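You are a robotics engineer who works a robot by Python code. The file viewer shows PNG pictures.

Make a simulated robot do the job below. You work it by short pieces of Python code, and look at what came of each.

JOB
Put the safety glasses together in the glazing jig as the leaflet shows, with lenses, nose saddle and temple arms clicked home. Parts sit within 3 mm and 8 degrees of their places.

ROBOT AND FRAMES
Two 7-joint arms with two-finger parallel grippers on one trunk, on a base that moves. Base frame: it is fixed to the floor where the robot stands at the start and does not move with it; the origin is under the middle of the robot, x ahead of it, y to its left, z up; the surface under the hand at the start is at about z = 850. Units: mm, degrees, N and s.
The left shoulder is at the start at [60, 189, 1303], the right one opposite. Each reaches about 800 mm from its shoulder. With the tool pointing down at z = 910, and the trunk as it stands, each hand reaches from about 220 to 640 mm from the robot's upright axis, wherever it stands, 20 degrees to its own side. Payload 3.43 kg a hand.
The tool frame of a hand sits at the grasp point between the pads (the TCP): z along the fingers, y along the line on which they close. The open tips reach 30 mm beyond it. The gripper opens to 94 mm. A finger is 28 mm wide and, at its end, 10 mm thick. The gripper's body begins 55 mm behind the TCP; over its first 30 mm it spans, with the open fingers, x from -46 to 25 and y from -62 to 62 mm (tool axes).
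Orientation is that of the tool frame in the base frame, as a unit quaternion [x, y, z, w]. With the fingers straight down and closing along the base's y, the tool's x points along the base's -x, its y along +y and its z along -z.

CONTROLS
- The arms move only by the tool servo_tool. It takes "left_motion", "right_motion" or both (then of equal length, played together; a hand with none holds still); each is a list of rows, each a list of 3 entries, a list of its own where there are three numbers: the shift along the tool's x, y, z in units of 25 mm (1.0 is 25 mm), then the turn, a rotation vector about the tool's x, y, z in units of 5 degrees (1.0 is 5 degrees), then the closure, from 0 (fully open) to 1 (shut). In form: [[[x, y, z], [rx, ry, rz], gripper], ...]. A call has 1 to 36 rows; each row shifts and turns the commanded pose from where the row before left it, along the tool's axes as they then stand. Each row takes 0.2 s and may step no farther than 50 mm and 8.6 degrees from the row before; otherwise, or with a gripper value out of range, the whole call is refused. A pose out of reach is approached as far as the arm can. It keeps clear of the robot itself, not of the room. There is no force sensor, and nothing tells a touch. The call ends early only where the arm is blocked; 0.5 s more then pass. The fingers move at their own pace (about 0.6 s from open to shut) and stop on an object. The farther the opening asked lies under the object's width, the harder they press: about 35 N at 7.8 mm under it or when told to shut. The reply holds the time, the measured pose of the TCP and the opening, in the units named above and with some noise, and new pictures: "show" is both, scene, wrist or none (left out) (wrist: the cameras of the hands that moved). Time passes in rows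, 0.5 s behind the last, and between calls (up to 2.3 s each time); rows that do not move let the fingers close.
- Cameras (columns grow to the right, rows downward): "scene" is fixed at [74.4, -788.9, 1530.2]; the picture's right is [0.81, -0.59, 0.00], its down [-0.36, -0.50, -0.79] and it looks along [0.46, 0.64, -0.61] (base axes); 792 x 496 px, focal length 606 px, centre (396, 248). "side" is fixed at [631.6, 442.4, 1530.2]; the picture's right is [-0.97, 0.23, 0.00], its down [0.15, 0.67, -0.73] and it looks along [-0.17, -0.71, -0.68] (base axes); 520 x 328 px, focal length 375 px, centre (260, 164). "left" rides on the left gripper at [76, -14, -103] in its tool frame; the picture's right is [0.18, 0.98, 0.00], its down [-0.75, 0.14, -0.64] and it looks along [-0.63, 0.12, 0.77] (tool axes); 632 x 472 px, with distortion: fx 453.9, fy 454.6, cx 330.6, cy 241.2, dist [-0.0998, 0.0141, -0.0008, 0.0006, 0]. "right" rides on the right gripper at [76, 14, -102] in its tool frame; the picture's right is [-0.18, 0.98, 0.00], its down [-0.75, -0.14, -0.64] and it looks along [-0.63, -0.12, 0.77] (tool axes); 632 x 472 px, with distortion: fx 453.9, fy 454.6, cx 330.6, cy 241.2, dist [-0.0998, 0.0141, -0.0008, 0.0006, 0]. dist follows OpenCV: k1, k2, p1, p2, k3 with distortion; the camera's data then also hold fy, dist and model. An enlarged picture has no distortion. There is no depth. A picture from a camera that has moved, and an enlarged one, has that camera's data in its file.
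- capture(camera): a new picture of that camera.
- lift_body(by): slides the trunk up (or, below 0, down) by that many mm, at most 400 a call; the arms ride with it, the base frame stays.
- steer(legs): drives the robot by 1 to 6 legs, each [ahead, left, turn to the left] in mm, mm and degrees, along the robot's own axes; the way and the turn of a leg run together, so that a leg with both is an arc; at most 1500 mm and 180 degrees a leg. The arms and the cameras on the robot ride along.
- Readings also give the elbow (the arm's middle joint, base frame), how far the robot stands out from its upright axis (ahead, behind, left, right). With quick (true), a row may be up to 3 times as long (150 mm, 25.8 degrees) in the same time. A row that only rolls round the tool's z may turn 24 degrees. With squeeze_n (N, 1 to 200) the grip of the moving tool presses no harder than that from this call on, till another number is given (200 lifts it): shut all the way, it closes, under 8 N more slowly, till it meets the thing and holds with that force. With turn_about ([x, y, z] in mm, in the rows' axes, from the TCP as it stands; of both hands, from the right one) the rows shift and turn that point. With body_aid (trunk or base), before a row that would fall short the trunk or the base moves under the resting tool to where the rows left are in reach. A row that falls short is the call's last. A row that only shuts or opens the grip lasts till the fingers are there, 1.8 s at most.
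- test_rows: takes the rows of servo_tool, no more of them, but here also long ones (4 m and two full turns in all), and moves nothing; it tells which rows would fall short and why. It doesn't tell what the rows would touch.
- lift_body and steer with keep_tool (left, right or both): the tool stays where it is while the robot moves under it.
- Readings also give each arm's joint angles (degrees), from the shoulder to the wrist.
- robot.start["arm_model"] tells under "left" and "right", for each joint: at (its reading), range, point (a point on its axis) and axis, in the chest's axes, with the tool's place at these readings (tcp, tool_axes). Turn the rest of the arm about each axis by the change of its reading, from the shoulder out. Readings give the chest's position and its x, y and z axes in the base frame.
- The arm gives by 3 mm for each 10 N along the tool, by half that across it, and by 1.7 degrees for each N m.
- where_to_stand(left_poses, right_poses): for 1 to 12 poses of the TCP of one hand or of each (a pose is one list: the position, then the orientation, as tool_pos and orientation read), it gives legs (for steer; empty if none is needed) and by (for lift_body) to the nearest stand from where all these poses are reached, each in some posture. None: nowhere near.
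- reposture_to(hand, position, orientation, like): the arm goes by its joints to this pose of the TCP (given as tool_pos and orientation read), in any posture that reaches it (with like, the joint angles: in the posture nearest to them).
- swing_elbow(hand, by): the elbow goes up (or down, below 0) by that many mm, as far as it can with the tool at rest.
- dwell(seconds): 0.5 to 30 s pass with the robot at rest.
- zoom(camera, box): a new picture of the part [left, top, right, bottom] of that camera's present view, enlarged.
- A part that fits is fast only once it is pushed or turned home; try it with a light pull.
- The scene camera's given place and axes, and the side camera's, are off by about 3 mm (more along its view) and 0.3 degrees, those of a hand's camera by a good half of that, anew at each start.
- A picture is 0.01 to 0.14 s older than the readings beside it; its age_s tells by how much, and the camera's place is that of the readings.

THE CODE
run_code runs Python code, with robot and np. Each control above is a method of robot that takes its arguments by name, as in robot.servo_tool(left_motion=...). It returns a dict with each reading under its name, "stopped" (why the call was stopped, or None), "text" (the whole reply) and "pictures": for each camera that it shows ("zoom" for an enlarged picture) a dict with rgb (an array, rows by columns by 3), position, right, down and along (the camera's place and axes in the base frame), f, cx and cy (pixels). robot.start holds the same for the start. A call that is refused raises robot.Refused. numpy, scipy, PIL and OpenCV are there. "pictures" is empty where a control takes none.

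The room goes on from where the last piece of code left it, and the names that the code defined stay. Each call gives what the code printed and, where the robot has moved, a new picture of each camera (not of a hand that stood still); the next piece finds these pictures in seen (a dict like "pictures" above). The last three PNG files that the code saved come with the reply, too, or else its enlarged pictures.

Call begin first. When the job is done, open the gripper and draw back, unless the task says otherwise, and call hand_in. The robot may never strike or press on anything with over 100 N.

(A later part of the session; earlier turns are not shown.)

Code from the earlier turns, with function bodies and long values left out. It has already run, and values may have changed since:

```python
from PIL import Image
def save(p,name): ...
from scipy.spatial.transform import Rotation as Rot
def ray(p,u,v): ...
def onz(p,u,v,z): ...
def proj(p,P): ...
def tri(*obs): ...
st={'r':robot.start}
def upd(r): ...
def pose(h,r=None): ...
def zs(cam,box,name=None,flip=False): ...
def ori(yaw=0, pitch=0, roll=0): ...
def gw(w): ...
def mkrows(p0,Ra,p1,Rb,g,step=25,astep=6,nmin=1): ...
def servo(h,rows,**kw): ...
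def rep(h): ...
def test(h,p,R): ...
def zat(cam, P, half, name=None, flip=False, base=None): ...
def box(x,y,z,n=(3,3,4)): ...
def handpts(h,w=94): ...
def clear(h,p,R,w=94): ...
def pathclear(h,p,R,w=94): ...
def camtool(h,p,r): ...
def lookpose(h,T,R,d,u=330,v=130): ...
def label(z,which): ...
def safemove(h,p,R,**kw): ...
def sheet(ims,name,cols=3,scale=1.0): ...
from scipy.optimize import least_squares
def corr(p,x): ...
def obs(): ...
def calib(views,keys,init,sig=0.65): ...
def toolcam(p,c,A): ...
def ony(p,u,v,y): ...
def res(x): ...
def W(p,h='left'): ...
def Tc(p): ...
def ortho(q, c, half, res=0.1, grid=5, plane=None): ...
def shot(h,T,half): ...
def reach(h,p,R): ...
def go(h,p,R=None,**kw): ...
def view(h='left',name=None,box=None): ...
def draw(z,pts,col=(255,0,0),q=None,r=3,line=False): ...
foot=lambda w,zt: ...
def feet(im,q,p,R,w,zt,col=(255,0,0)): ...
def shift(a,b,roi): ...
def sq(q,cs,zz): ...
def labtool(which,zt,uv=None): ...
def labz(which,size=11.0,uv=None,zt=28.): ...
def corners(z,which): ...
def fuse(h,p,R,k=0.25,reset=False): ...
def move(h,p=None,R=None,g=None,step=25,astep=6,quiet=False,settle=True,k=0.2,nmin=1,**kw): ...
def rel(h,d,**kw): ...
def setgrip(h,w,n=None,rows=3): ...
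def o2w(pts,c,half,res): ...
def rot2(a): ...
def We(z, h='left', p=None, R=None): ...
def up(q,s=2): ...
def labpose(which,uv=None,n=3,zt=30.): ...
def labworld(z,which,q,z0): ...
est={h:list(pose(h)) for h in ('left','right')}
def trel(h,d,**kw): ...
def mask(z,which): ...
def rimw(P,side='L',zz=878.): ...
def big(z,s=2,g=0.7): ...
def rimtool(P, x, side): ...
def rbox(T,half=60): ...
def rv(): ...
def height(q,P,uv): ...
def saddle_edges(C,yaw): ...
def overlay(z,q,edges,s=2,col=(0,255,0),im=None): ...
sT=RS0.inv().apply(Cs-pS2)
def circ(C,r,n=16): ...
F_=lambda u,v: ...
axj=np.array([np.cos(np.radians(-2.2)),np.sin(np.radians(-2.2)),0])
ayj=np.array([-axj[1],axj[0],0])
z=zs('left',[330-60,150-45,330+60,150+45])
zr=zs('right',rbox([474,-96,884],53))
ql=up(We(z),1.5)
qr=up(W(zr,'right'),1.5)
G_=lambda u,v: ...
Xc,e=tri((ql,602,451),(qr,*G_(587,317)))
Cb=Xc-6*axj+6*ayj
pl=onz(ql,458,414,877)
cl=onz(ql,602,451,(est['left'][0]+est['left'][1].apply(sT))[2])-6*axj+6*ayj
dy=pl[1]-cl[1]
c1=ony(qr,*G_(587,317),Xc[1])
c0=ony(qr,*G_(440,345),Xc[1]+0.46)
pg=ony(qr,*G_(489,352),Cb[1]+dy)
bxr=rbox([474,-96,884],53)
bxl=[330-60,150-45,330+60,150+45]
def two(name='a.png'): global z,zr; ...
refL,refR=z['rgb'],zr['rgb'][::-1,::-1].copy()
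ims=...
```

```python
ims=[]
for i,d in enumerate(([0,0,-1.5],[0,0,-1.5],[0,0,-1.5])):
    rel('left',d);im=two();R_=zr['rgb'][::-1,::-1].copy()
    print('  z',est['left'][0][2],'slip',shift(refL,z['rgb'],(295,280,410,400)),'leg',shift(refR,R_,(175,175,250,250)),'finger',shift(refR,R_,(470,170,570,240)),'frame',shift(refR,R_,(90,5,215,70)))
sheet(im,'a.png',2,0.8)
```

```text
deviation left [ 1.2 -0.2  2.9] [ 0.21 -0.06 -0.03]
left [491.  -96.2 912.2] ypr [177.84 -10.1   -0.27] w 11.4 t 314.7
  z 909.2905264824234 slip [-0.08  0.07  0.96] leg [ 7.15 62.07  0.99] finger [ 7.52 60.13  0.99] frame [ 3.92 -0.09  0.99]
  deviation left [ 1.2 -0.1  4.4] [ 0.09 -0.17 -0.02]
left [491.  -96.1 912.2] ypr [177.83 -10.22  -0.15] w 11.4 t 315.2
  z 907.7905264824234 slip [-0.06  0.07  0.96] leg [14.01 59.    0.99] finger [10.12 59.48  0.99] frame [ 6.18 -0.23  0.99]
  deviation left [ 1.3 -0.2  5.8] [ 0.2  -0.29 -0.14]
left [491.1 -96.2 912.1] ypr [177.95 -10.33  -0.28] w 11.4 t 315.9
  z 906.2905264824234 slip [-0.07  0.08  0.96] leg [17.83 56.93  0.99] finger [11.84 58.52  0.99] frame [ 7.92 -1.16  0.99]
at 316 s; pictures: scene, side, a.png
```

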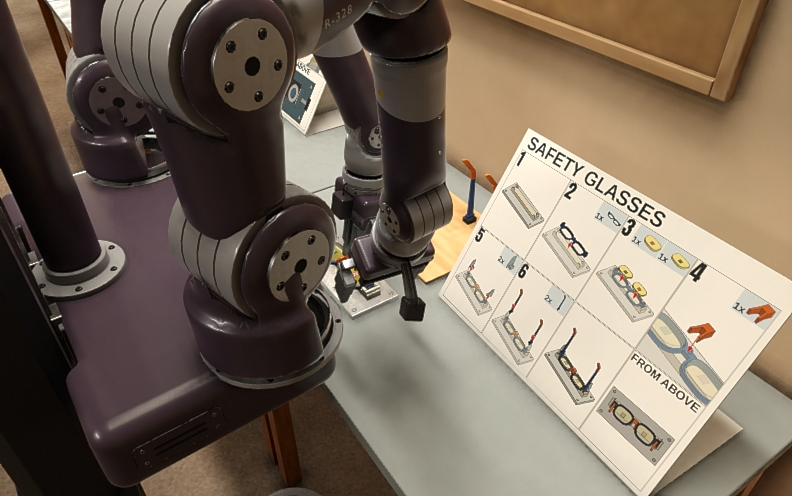

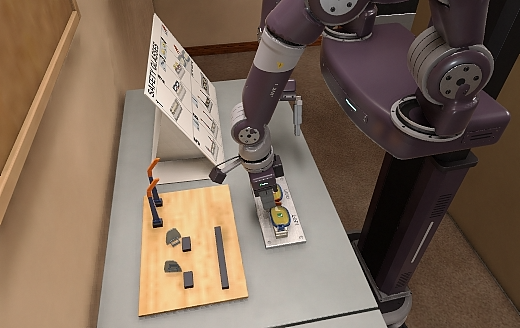

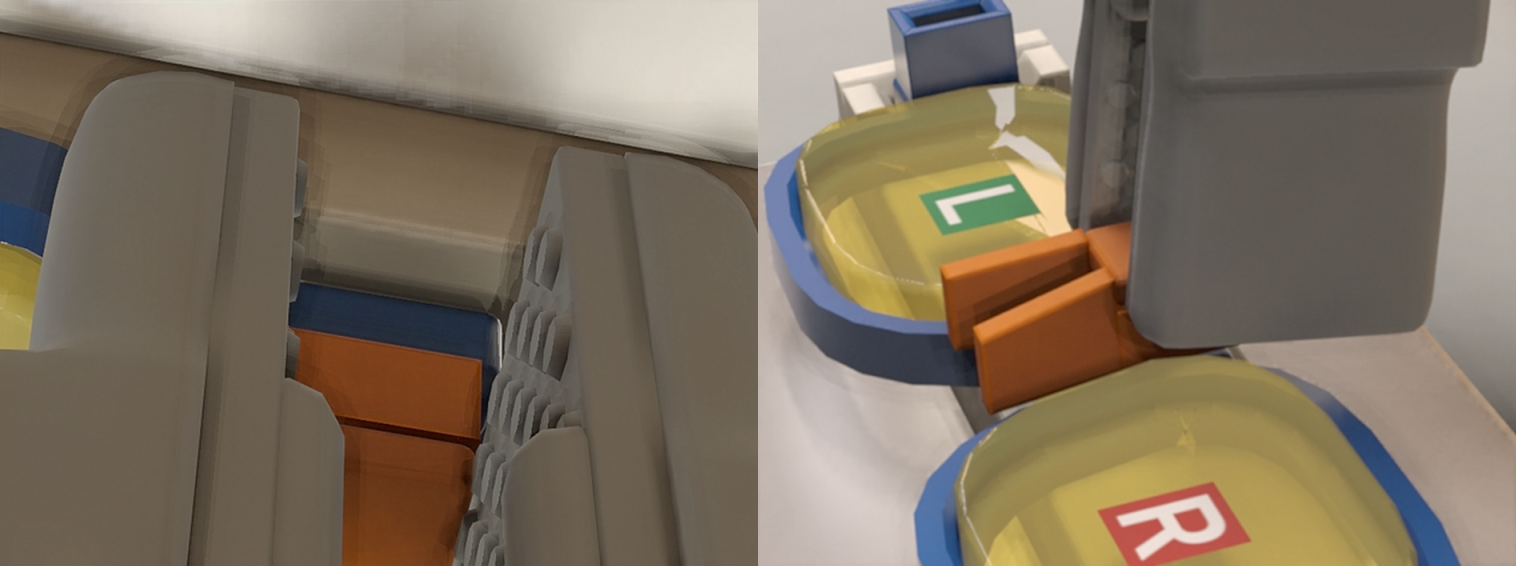

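```python
rel('left',[0,0,5.0],step=3);im=two();R0_=zr['rgb'][::-1,::-1].copy()
rel('left',[0,0,2.3]);im2=two();R_=zr['rgb'][::-1,::-1].copy()
print('finger',shift(R0_,R_,(470,200,570,290)),'frame socket',shift(R0_,R_,(90,25,215,70)),'R label',shift(R0_,R_,(270,390,400,465)))
sheet(im+im2,'a.png',2,0.8)
```

```text
left [490.7 -96.3 912.4] ypr [178.05 -10.21  -0.06] w 11.4 t 316.7
left [490.8 -94.2 914.7] ypr [178.05 -10.1   -0.06] w 11.4 t 317.2
finger [  1.19 -16.28   1.  ] frame socket [  0.36 -15.35   0.94] R label [  0.99 -17.41   0.98]
at 317 s; pictures: scene, side, a.png
```

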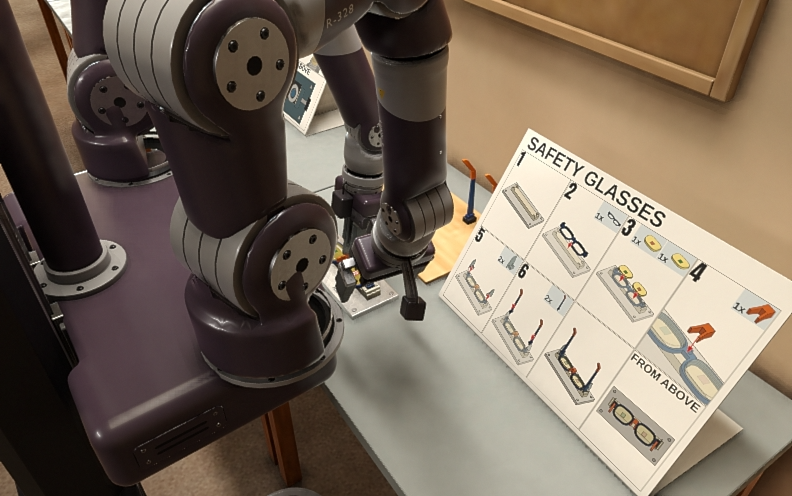

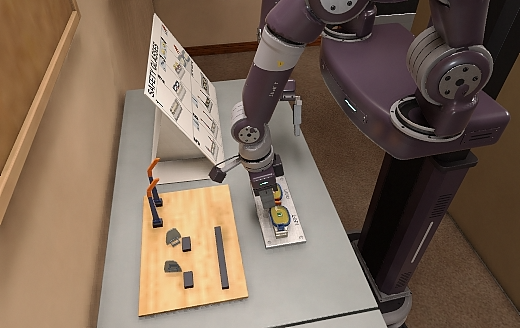

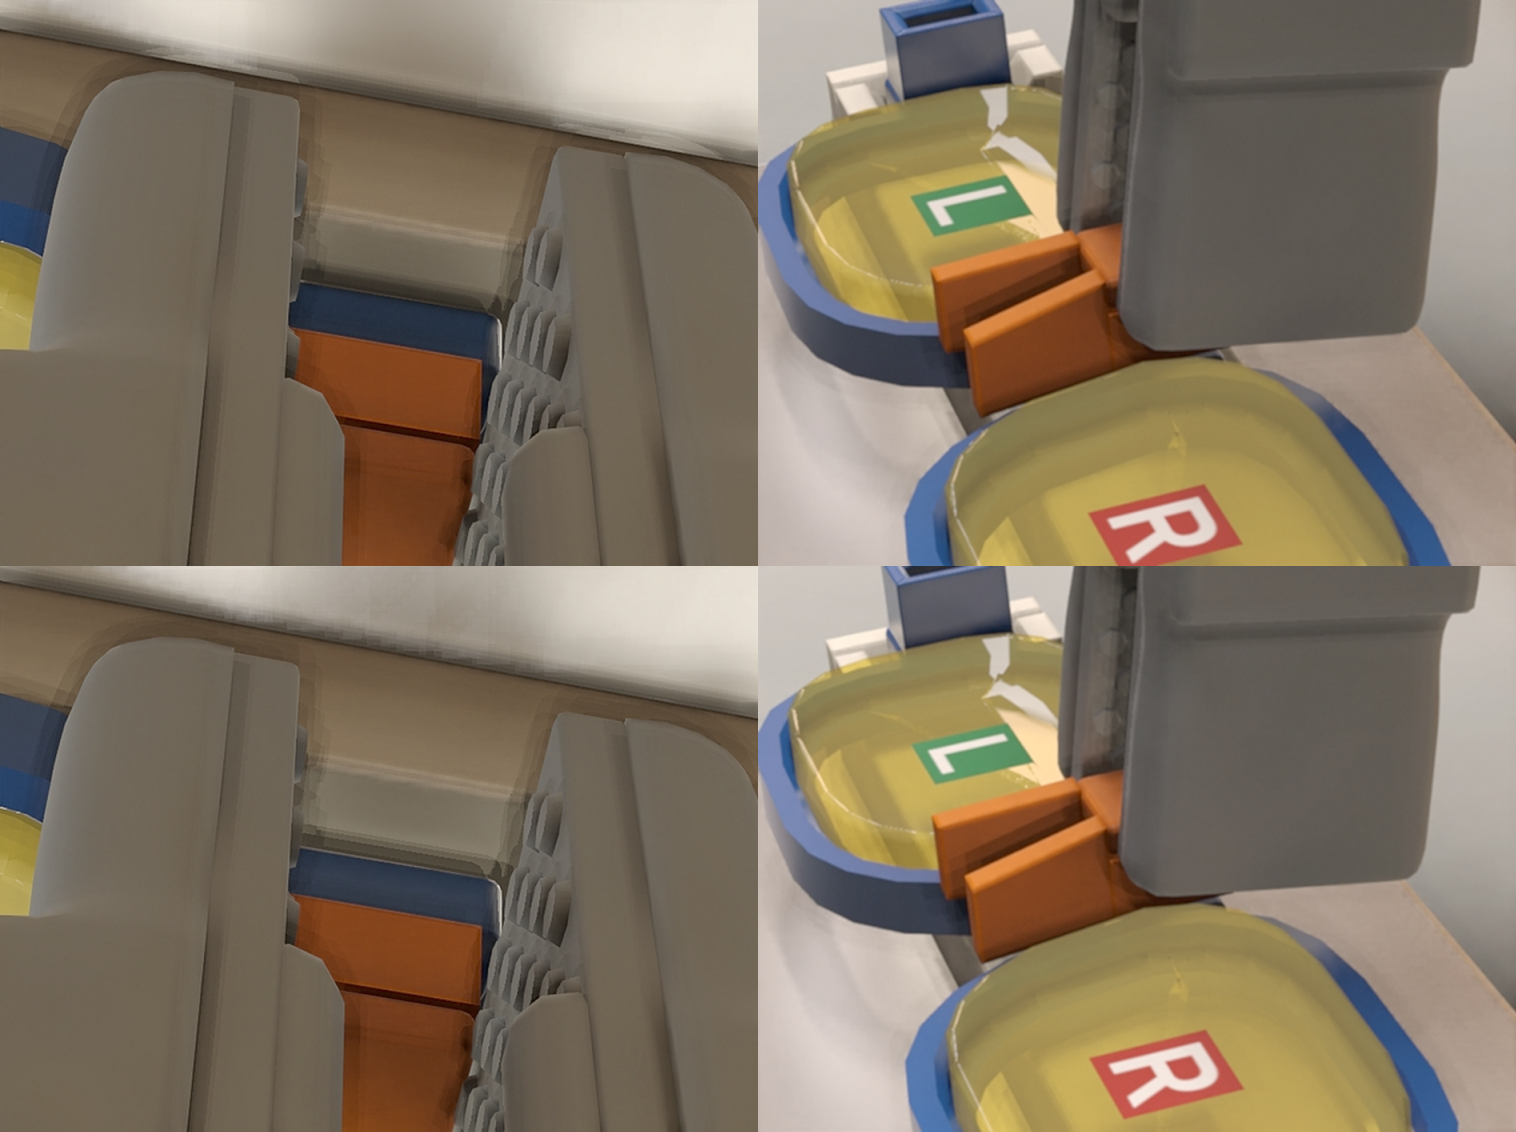

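```python
rel('left',[0,0,-2.1])
setgrip('left',17,None,4)
rel('left',[0,0,25],step=6)
z=zs('left',[330-105,130-79,330+105,130+79]);a=big(z,1.3)
b=big({'rgb':zs('right',bxr)['rgb'][::-1,::-1]},1.3)
sheet([a,b],'a.png',2)
go('left',[490,-90,960],ori(-135,-3),astep=6)
go('left',[476.3,-95.5,945],ori(-92.2,0),astep=6,g=1.0);print(st['r']['left_joint angles'])
```

```text
left [490.9 -96.  912.3] ypr [178.05 -10.21  -0.06] w 11.4 t 318.0
left [490.5 -96.2 912.5] ypr [177.93 -10.21  -0.05] w 17.3 t 319.2
left [490.5 -94.8 937.2] ypr [177.93 -10.33  -0.04] w 17.3 t 320.6
left [490.3 -89.8 961.2] ypr [-134.93   -2.81    0.2 ] w 17.3 t 322.6
left [476.3 -95.5 945.6] ypr [-92.11  -0.08  -0.08] w 0.0 t 324.6
[-15.3, -0.5, 75.0, 88.3, 0.8, 17.2, -77.9]
at 325 s; pictures: scene, left, side, a.png
```

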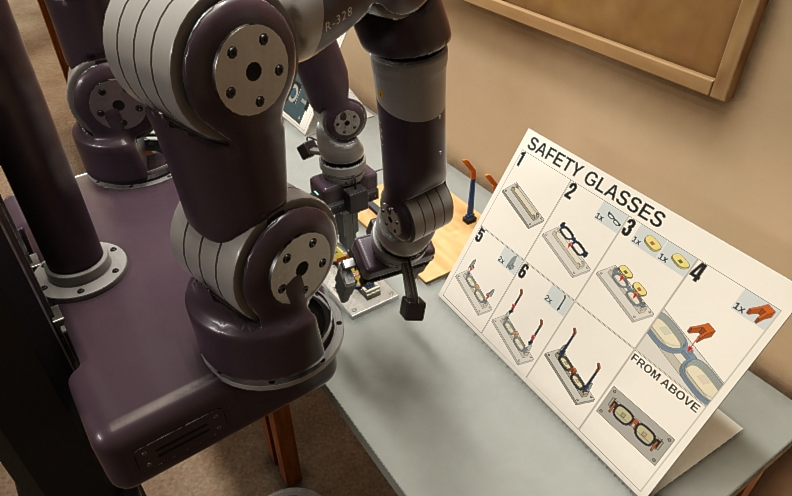

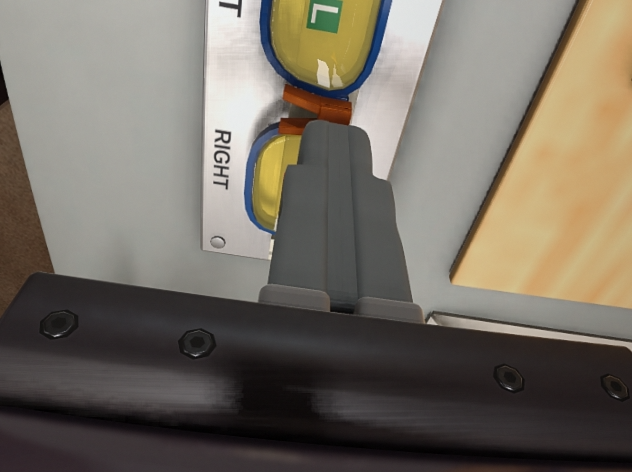

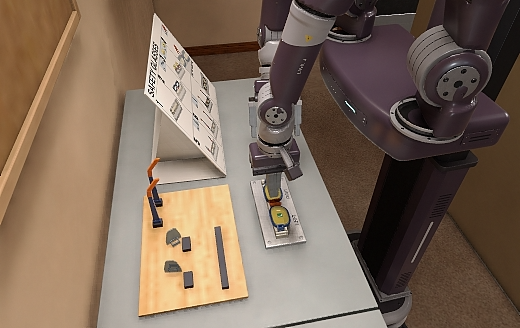

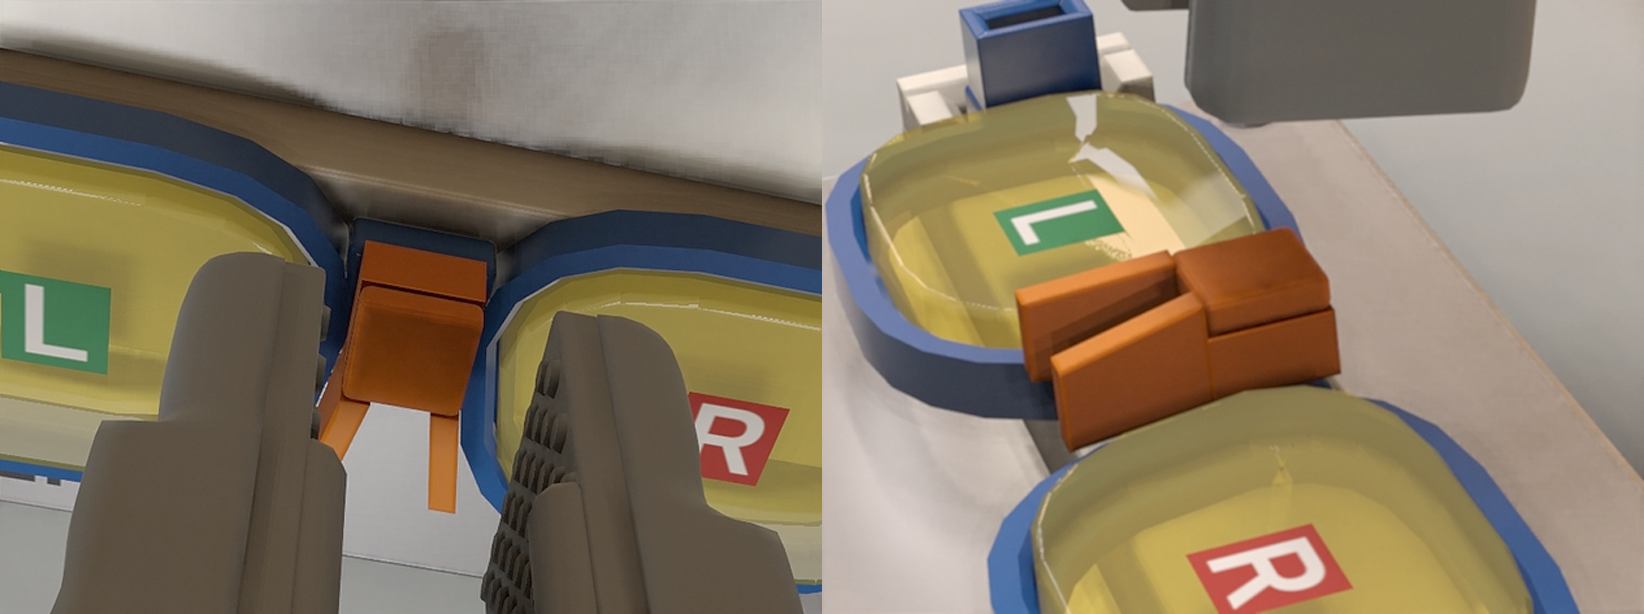

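```python
Rj=ori(-92.2)
move('left',[475.5,-95.5,920],Rj,step=8);b0=zs('right',bxr)['rgb'][::-1,::-1].copy()
for zt in (916,912.5,910):
    move('left',[475.5,-95.5,zt],Rj,k=0,step=4)
b1=zs('right',bxr)['rgb'][::-1,::-1].copy()
move('left',[475.5,-95.5,940],Rj,k=0,step=8)
b2=zs('right',bxr)['rgb'][::-1,::-1].copy()
print('saddle',shift(b0,b2,(170,235,300,340)),'label',shift(b0,b2,(270,395,400,465)))
sheet([b1,b2],'a.png',2)
go('left',[560,-30,975],ori(-45,0),g=0.0)
SH1=np.array([705,15,875.]);SH2=np.array([695,-55,875.])
for T,y,pi,d,v in [(SH1,-5,-20,215,170),(SH1,-70,0,225,130),(SH1,0,8,215,110),(SH2,-5,-20,215,170),(SH2,-70,-10,260,110),(SH2,0,-5,225,130)]:
    R=ori(y,pi);p=lookpose('left',T,R,d,330,v);print(p,clear('left',p,R),reach('left',p,R)[0])
```

```text
left [475.7 -96.  919.6] ypr [-92.27  -0.24  -0.08] w 0.0 t 326.1
left [475.9 -96.6 917.9] ypr [-92.27  -0.24  -0.08] w 0.0 t 326.5
  deviation left [ 0.3 -1.1  5.3] [-0.17 -0.16  0.07]
left [475.8 -96.6 917.8] ypr [-92.27  -0.16   0.17] w 0.0 t 327.0
  deviation left [ 0.3 -1.2  7.8] [-0.17 -0.16  0.07]
left [475.8 -96.7 917.8] ypr [-92.27  -0.16   0.17] w 0.0 t 327.5
left [475.2 -96.2 940.1] ypr [-92.27  -0.17  -0.16] w 0.0 t 328.7
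saddle [-0.18  1.77  0.95] label [0.09 1.82 1.  ]
left [559.7 -30.7 975.1] ypr [-44.82   0.02  -0.26] w 93.4 t 331.5
[646.641  14.728 940.393] {'temple': 68.5, 'leaf': 182.8, 'zmin': 907.4} True
[694.822  33.532 974.021] {'temple': 91.3, 'leaf': 202.5, 'zmin': 944.0} True
[709.466  14.022 969.089] {'temple': 55.8, 'leaf': 184.0, 'zmin': 937.4} True
[636.641 -55.272 940.393] {'temple': 52.1, 'leaf': 112.8, 'zmin': 907.4} True
[ 674.072   -9.805 1003.274] {'temple': 88.3, 'leaf': 175.0, 'zmin': 971.3} True
[665.554 -58.226 971.823] {'temple': 24.7, 'leaf': 111.8, 'zmin': 940.7} True
at 331 s; pictures: scene, left, side, a.png
```

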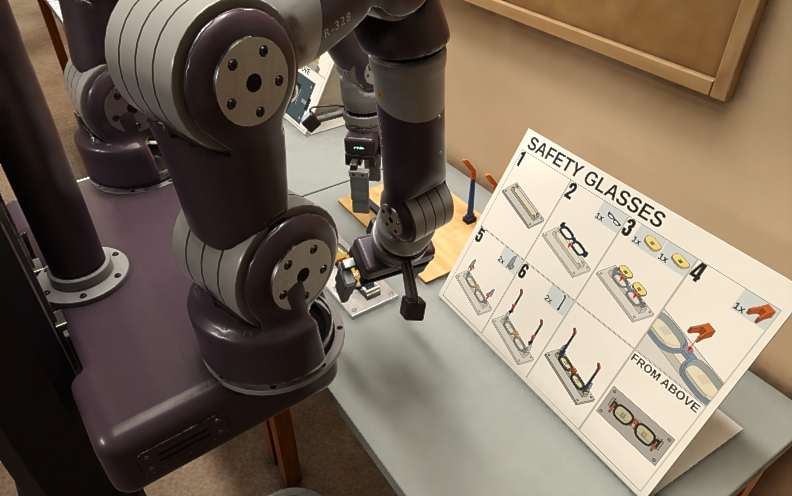

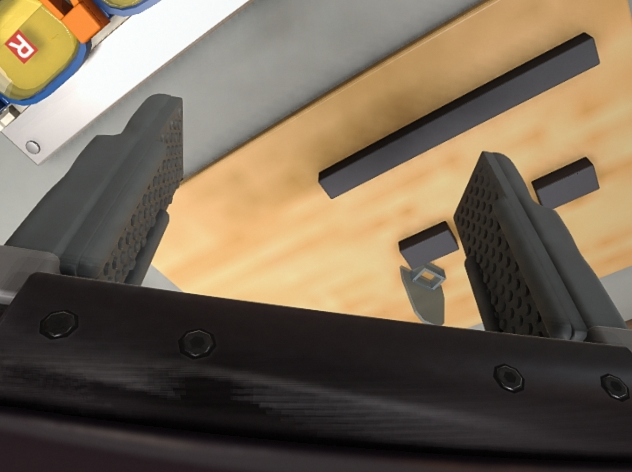

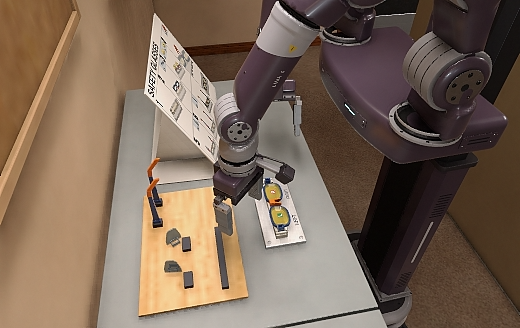

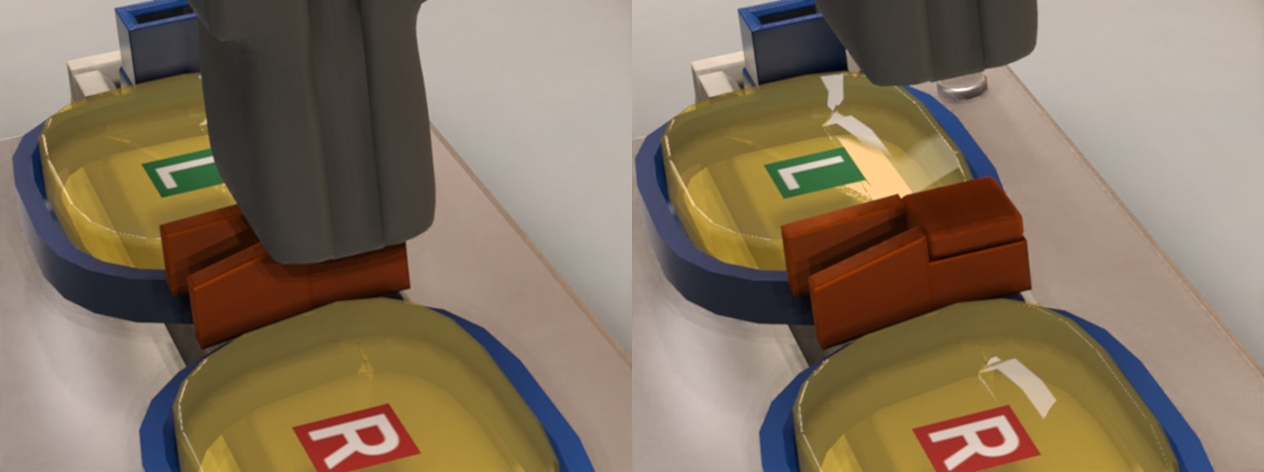

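```python
HV=[]
for T,y,pi,d,v in [(SH1,-70,0,225,130),(SH1,0,8,215,110),(SH1,0,-15,225,170),(SH2,-5,-15,225,170),(SH2,0,-5,230,130),(SH2,-70,-10,260,110)]:
    R=ori(y,pi);p=lookpose('left',T,R,d,330,v)
    go('left',p,R)
    HV.append(shot('left',T+[0,0,4],80));HV[-1]['E']=We(HV[-1])
sheet([big(z,1,0.8) for z in HV],'a.png',3)
```

```text
left [693.8  34.8 972.3] ypr [-70.21  -0.09   0.07] w 93.4 t 333.5
  deviation left [-3.3 -0.2 -1. ] [-0.01 -0.43  1.84]
left [706.2  13.8 968.1] ypr [-1.85  7.56 -0.24] w 93.4 t 336.5
  deviation left [-1.1  4.4  0.1] [ 0.71 -0.51  1.87]
left [644.6  13.1 952.3] ypr [ -1.94 -15.52  -0.2 ] w 93.4 t 338.0
  deviation left [-4.1  4.4 -0.6] [ 0.46 -0.55  1.65]
left [631.3 -51.7 951.6] ypr [ -6.71 -15.55  -0.01] w 93.4 t 339.3
  deviation left [-5.1  2.2 -0.1] [ 0.3  -0.5   1.71]
left [657.9 -56.4 976. ] ypr [-1.71 -5.5  -0.15] w 93.4 t 340.2
  deviation left [-2.6  1.  -0.1] [ 0.06 -0.15  1.87]
left [ 671.5   -8.8 1003.2] ypr [-71.9  -10.14   0.27] w 93.4 t 343.2
at 343 s; pictures: scene, left, side, a.png
```

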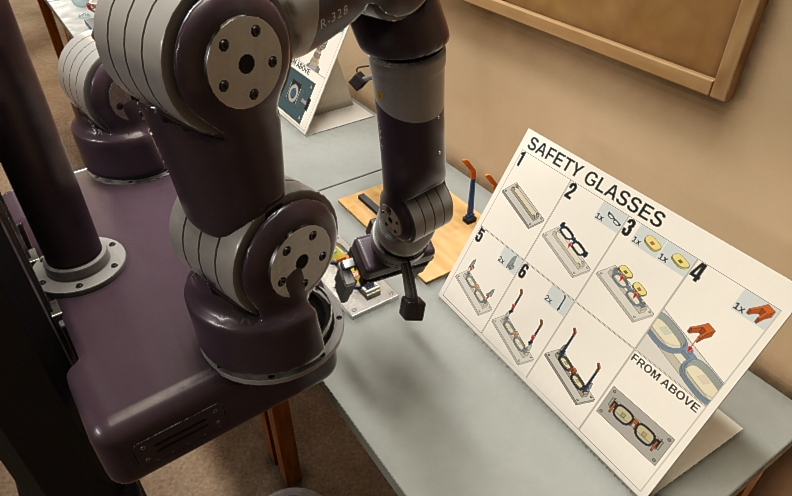

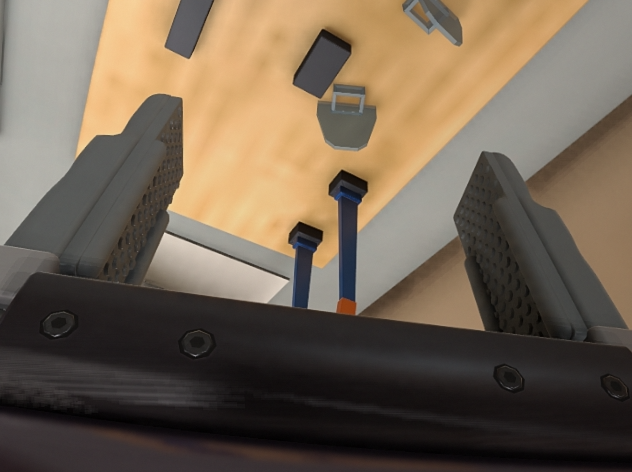

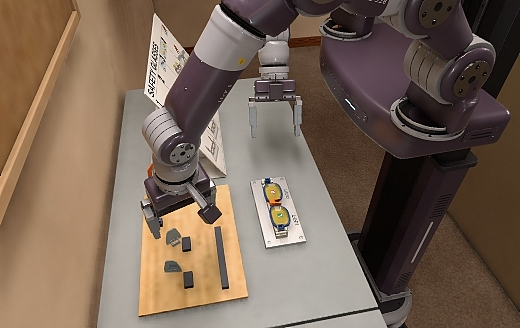

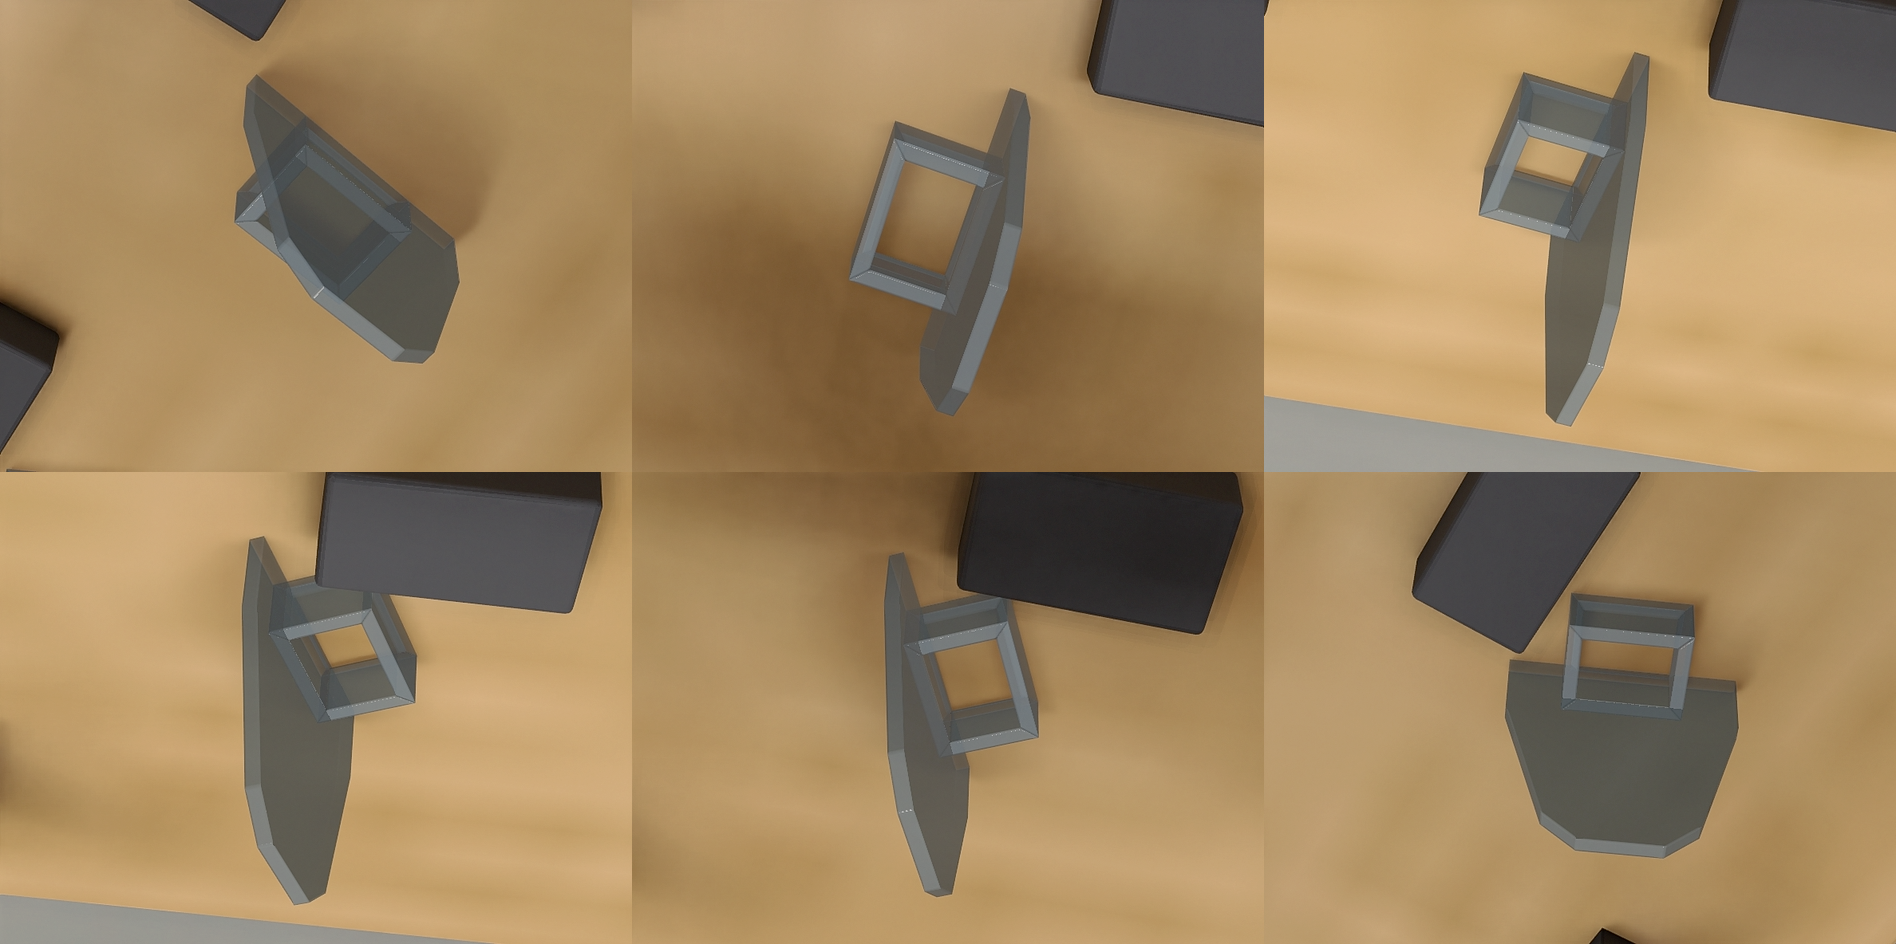

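```python
est['left']=list(pose('left'))
H=[W(z) for z in HV]
S1={'A':[(1,263,139),(2,255,121),(0,235,221)],'B':[(1,218,279),(2,215,214),(0,341,301)],'C':[(1,371,178),(2,359,149),(0,306,146)],'D':[(1,323,312),(2,314,239),(0,412,231)],'A0':[(1,263,122),(2,260,72),(0,238,192)],'Pn':[(0,257,74),(1,393,93),(2,385,56)],'Tn':[(1,372,289),(2,340,368),(0,323,287)],'Tf':[(1,335,392),(2,308,426),(0,405,349)]}
S2={'A':[(3,372,136),(4,375,150),(5,305,154)],'B':[(3,415,230),(4,406,264),(5,430,165)],'C':[(3,270,159),(4,273,172),(5,298,237)],'D':[(3,322,249),(4,310,284),(5,420,247)],'Tn':[(3,258,377),(4,267,341),(5,312,378)],'Tf':[(3,294,433),(4,293,419),(5,400,385)],'A0':[(4,373,124),(5,308,121)]}
P1={};P2={}
for S_,P_ in ((S1,P1),(S2,P2)):
    for k,v in S_.items():
        P_[k],e=tri(*[(H[i],u,w) for i,u,w in v]);print(k,P_[k],e)
    c=np.mean([P_[k] for k in 'ABCD'],0);d=P_['B']-P_['A']+P_['D']-P_['C'];print('centre',c,'yaw',np.degrees(np.arctan2(d[1],d[0])),np.linalg.norm(d)/2,np.linalg.norm(P_['A']-P_['C']+P_['B']-P_['D'])/2)
print(onz(H[0],455,239,P1['A0'][2]),onz(H[0],257,74,P1['A0'][2]))
# plate outline of shield 2 in its own plane
def onplane(q,uv,P0,n):
    o,d=ray(q,*uv);return o+d*((P0-o)@n)/(d@n)
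d=P2['B']-P2['A'];d[2]=0;d/=np.linalg.norm(d);n2=np.array([-d[1],d[0],0]);c2=(P2['C']+P2['D'])/2
for uv in [(246,201),(243,243),(278,340),(315,365),(400,373),(436,353),(474,254),(472,222)]:
    X=onplane(H[5],uv,c2,n2)-c2;print(round(X@d,1),round(X[2],1))
```

```text
A [697.684   6.84  867.949] [0.85, 1.01, 0.19]
B [715.282   3.62  867.415] [0.88, 1.13, 0.27]
C [700.374  20.025 867.519] [0.95, 1.0, 0.14]
D [717.727  16.882 867.221] [1.02, 1.1, 0.28]
A0 [697.835   6.733 859.215] [0.86, 0.96, 0.14]
Pn [692.214  21.684 859.255] [0.22, 0.93, 1.11]
Tn [703.094  19.56  899.967] [0.71, 0.81, 0.13]
Tf [714.989  17.505 899.819] [0.76, 0.86, 0.19]
centre [707.767  11.842 867.526] yaw -10.31944289951246 17.767329788548995 13.473710911561392
A [689.12  -49.312 867.266] [0.63, 0.92, 1.53]
B [705.467 -42.17  867.226] [0.41, 0.97, 1.37]
C [694.834 -61.861 866.992] [0.54, 1.12, 1.63]
D [711.362 -54.424 866.77 ] [0.56, 1.11, 1.66]
Tn [697.54  -60.655 899.731] [0.21, 1.17, 1.35]
Tf [708.675 -55.922 899.474] [0.21, 1.06, 1.24]
A0 [689.567 -49.287 859.899] [0.72, 0.72]
centre [700.196 -51.942 867.064] yaw 23.915760947976683 17.981833235540293 13.697799256035672
[725.971  15.707 859.215] [692.293  21.89  859.215]
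-16.4 -5.0
-16.3 5.6
-10.4 27.4
-5.2 32.0
6.4 32.0
11.5 27.0
17.6 2.8
17.6 -5.3
at 343 s; pictures: none, as the robot has not moved
```

```python
f=robot.capture(camera='left')['pictures']['left'];q=Tc(f)
print(onz(q,37,272,-55),onz(q,330,311,-55),onz(q,620,345,-55))
def shield_edges(C,yaw,side):
    # C: collar centre at its bottom; plate on side*y
    Rz=Rot.from_euler('z',yaw,degrees=True)
    rect=lambda a,b,z:[[-a,-b,z],[-a,b,z],[a,b,z],[a,-b,z]]
    pl=[[-17,0],[-17,11],[-11,35],[-5.9,40.3],[5.9,40.3],[11,35],[17,11],[17,0]]
    L=[rect(8.95,6.8,0),rect(8.95,6.8,8),rect(7,4.8,8),[[a,side*6.9,b] for a,b in pl]]
    return [Rz.apply(np.array(l,float))+C for l in L]
C1=np.array([707.8,11.85,859.6]);y1=-10.3
Rh=ori(y1);a1=Rh.apply([-1,0,0]);b1=Rh.apply([0,1,0])
pH=C1+5.75*b1+7*a1+[0,0,40.3-13+30];print(pH,reach('left',pH,Rh),clear('left',pH,Rh,20))
go('left',[690,15,975],ori(-30),g=gw(18))
go('left',pH+[0,0,30],Rh,step=12)
z=zs('left',[330-90,110-67,330+90,110+67])
Image.fromarray(overlay(z,We(z),shield_edges(C1,y1,1))).save('a.png')
```

```text
[ 23.315 -47.696 -55.   ] [ 23.738  -4.204 -55.   ] [ 23.797  46.439 -55.   ]
[715.715  16.256 916.9  ] (True, 'every row is in reach') {'temple': 49.3, 'leaf': 179.1, 'zmin': 886.9}
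left [690.3  15.8 976. ] ypr [-30.27   0.     0.  ] w 38.2 t 345.4
left [715.1  18.3 946.2] ypr [-10.33  -0.04  -0.46] w 17.6 t 347.1
at 347 s; pictures: scene, left, side, a.png
```

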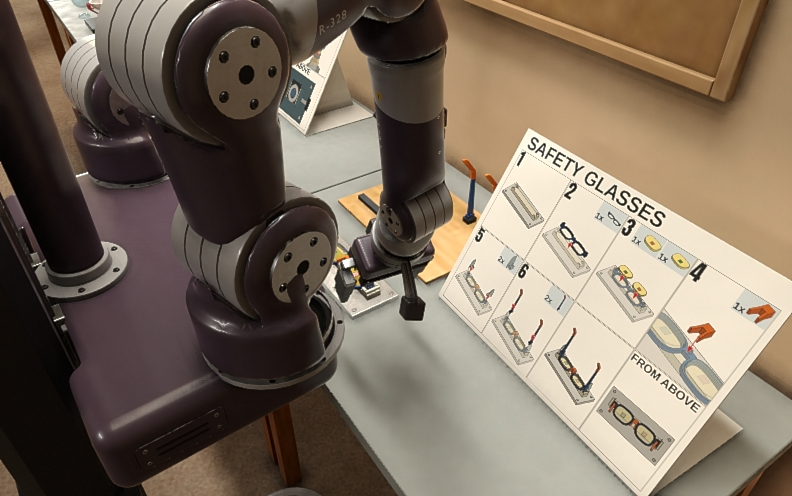

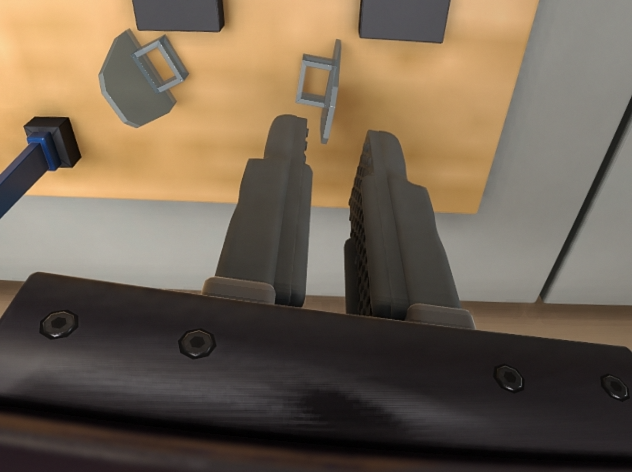

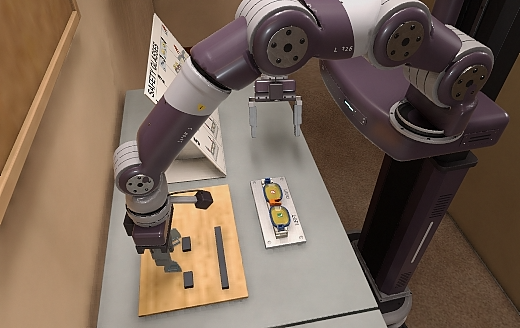

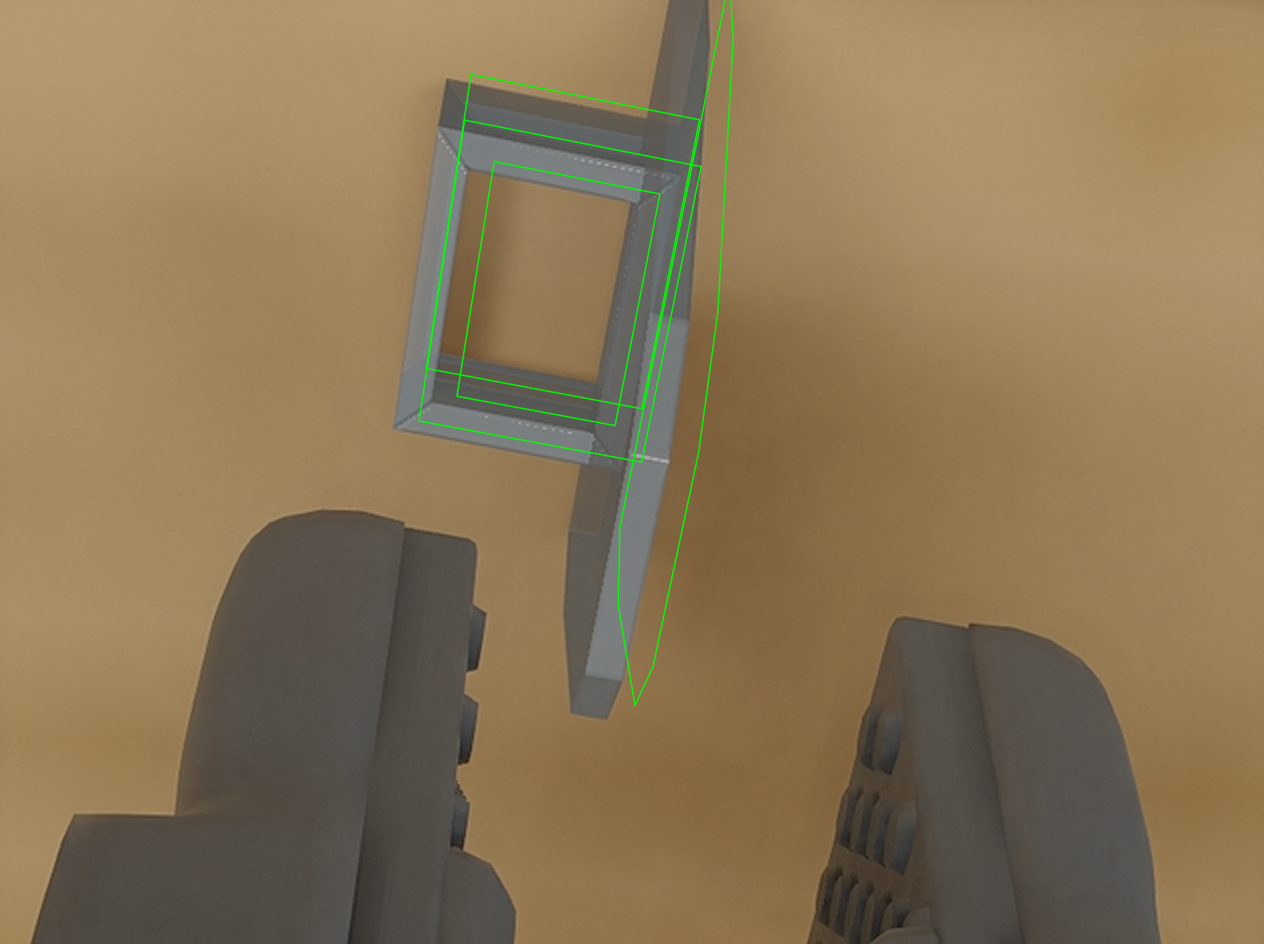

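```python
q=up(We(z))
def fitw(q,M,uv,x0,zs_=0.7):
    f=lambda x:np.r_[(proj(q,Rot.from_euler('z',x[3],degrees=True).apply(np.array(M,float))+x[:3])-np.array(uv)).ravel()/1.5,(x[2]-x0[2])/zs_]
    s=least_squares(f,x0);print(s.x,np.round(s.fun,1));return s.x
x=fitw(q,[(-8.95,-6.8,8),(8.95,-6.8,8),(-8.95,6.8,8),(-8.95,-6.8,0),(-5.9,6.8,40.3),(5.9,6.8,40.3),(-5.9,5,40.3),(5.9,5,40.3)],[(439,127),(395,428),(678,177),(447,80),(668,461),(622,681),(634,455),(586,675)],np.r_[C1,y1])
C1=x[:3].copy();y1=x[3];Rh=ori(y1);a1=Rh.apply([-1,0,0]);b1=Rh.apply([0,1,0])
pH=C1+5.9*b1+7*a1+[0,0,40.3-13+30];print(pH)
move('left',pH+[0,0,16],Rh,k=0,step=8)
move('left',pH,Rh,k=0,step=6)
bxs=[325-70,145-52,325+70,145+52]
z=zs('left',bxs)
Image.fromarray(overlay(z,We(z),shield_edges(C1,y1,1))).save('a.png')
```

```text
[707.874  10.452 860.755 -10.785] [ 0.5 -0.1 -1.4  0.1 -0.5 -1.   0.   0.4  0.4  2.3  0.2 -1.8 -0.8  1.7
  1.4 -2.   1.7]
[715.854  14.938 918.055]
left [716.   15.1 933.2] ypr [-10.91  -0.22   0.14] w 17.6 t 347.9
left [714.8  15.3 918.5] ypr [-10.91  -0.22   0.14] w 17.6 t 348.9
at 349 s; pictures: scene, left, side, a.png
```

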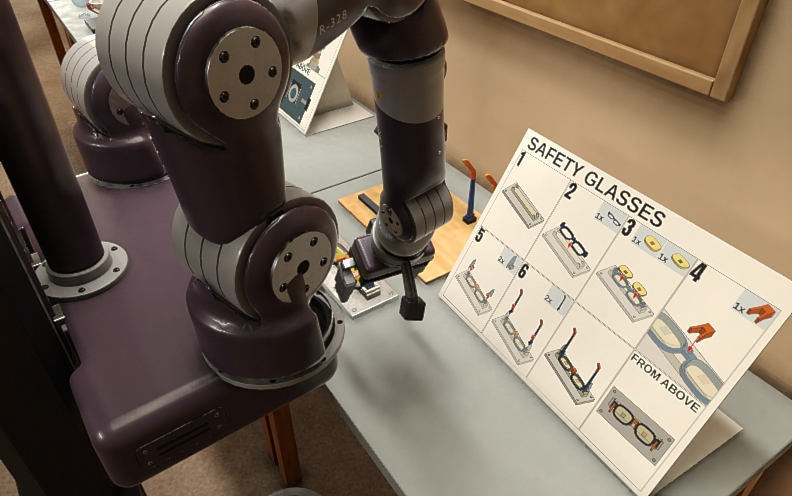

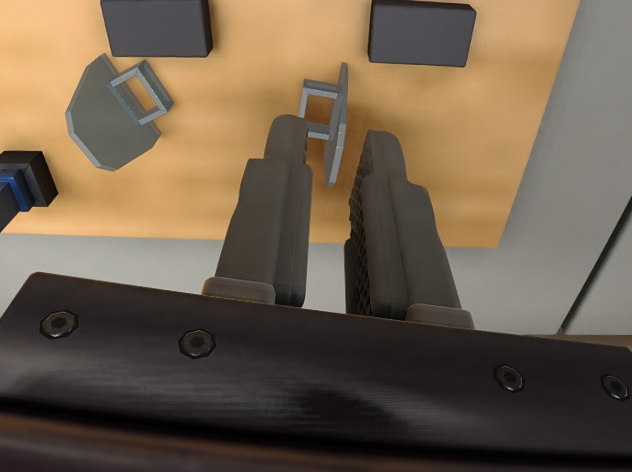

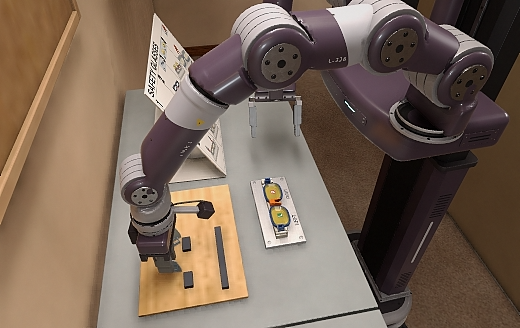

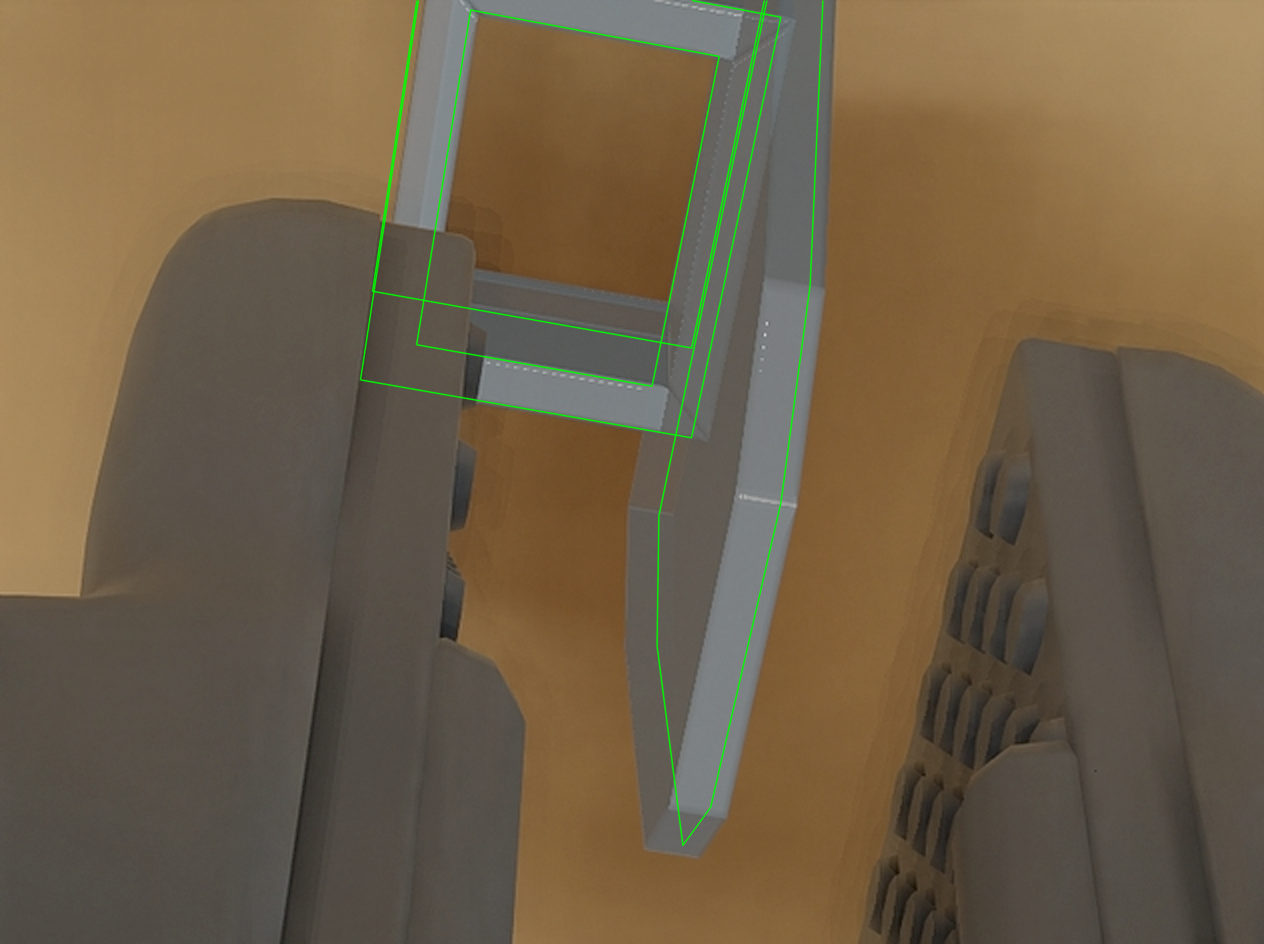

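```python
trel('left',[0,0.4,0])
bxs=[325-60,100-45,325+60,100+45]
za=zs('left',bxs);pHc,RHc=est['left'][0].copy(),est['left'][1]
setgrip('left',0,15,5)
zb=zs('left',bxs)
rel('left',[0,0,25],step=5)
zc=zs('left',bxs)
sheet([za['rgb'],zb['rgb']],'b.png',2)
Image.fromarray(big(zc)).save('a.png')
```

```text
left [714.7  15.3 918.5] ypr [-10.91  -0.33   0.15] w 17.6 t 349.4
left [715.1  15.4 918.4] ypr [-10.78   0.     0.  ] w 0.6 t 351.4
left [715.   15.2 941.2] ypr [-10.78  -0.11   0.01] w 0.6 t 352.9
at 353 s; pictures: scene, left, side, b.png, a.png
```

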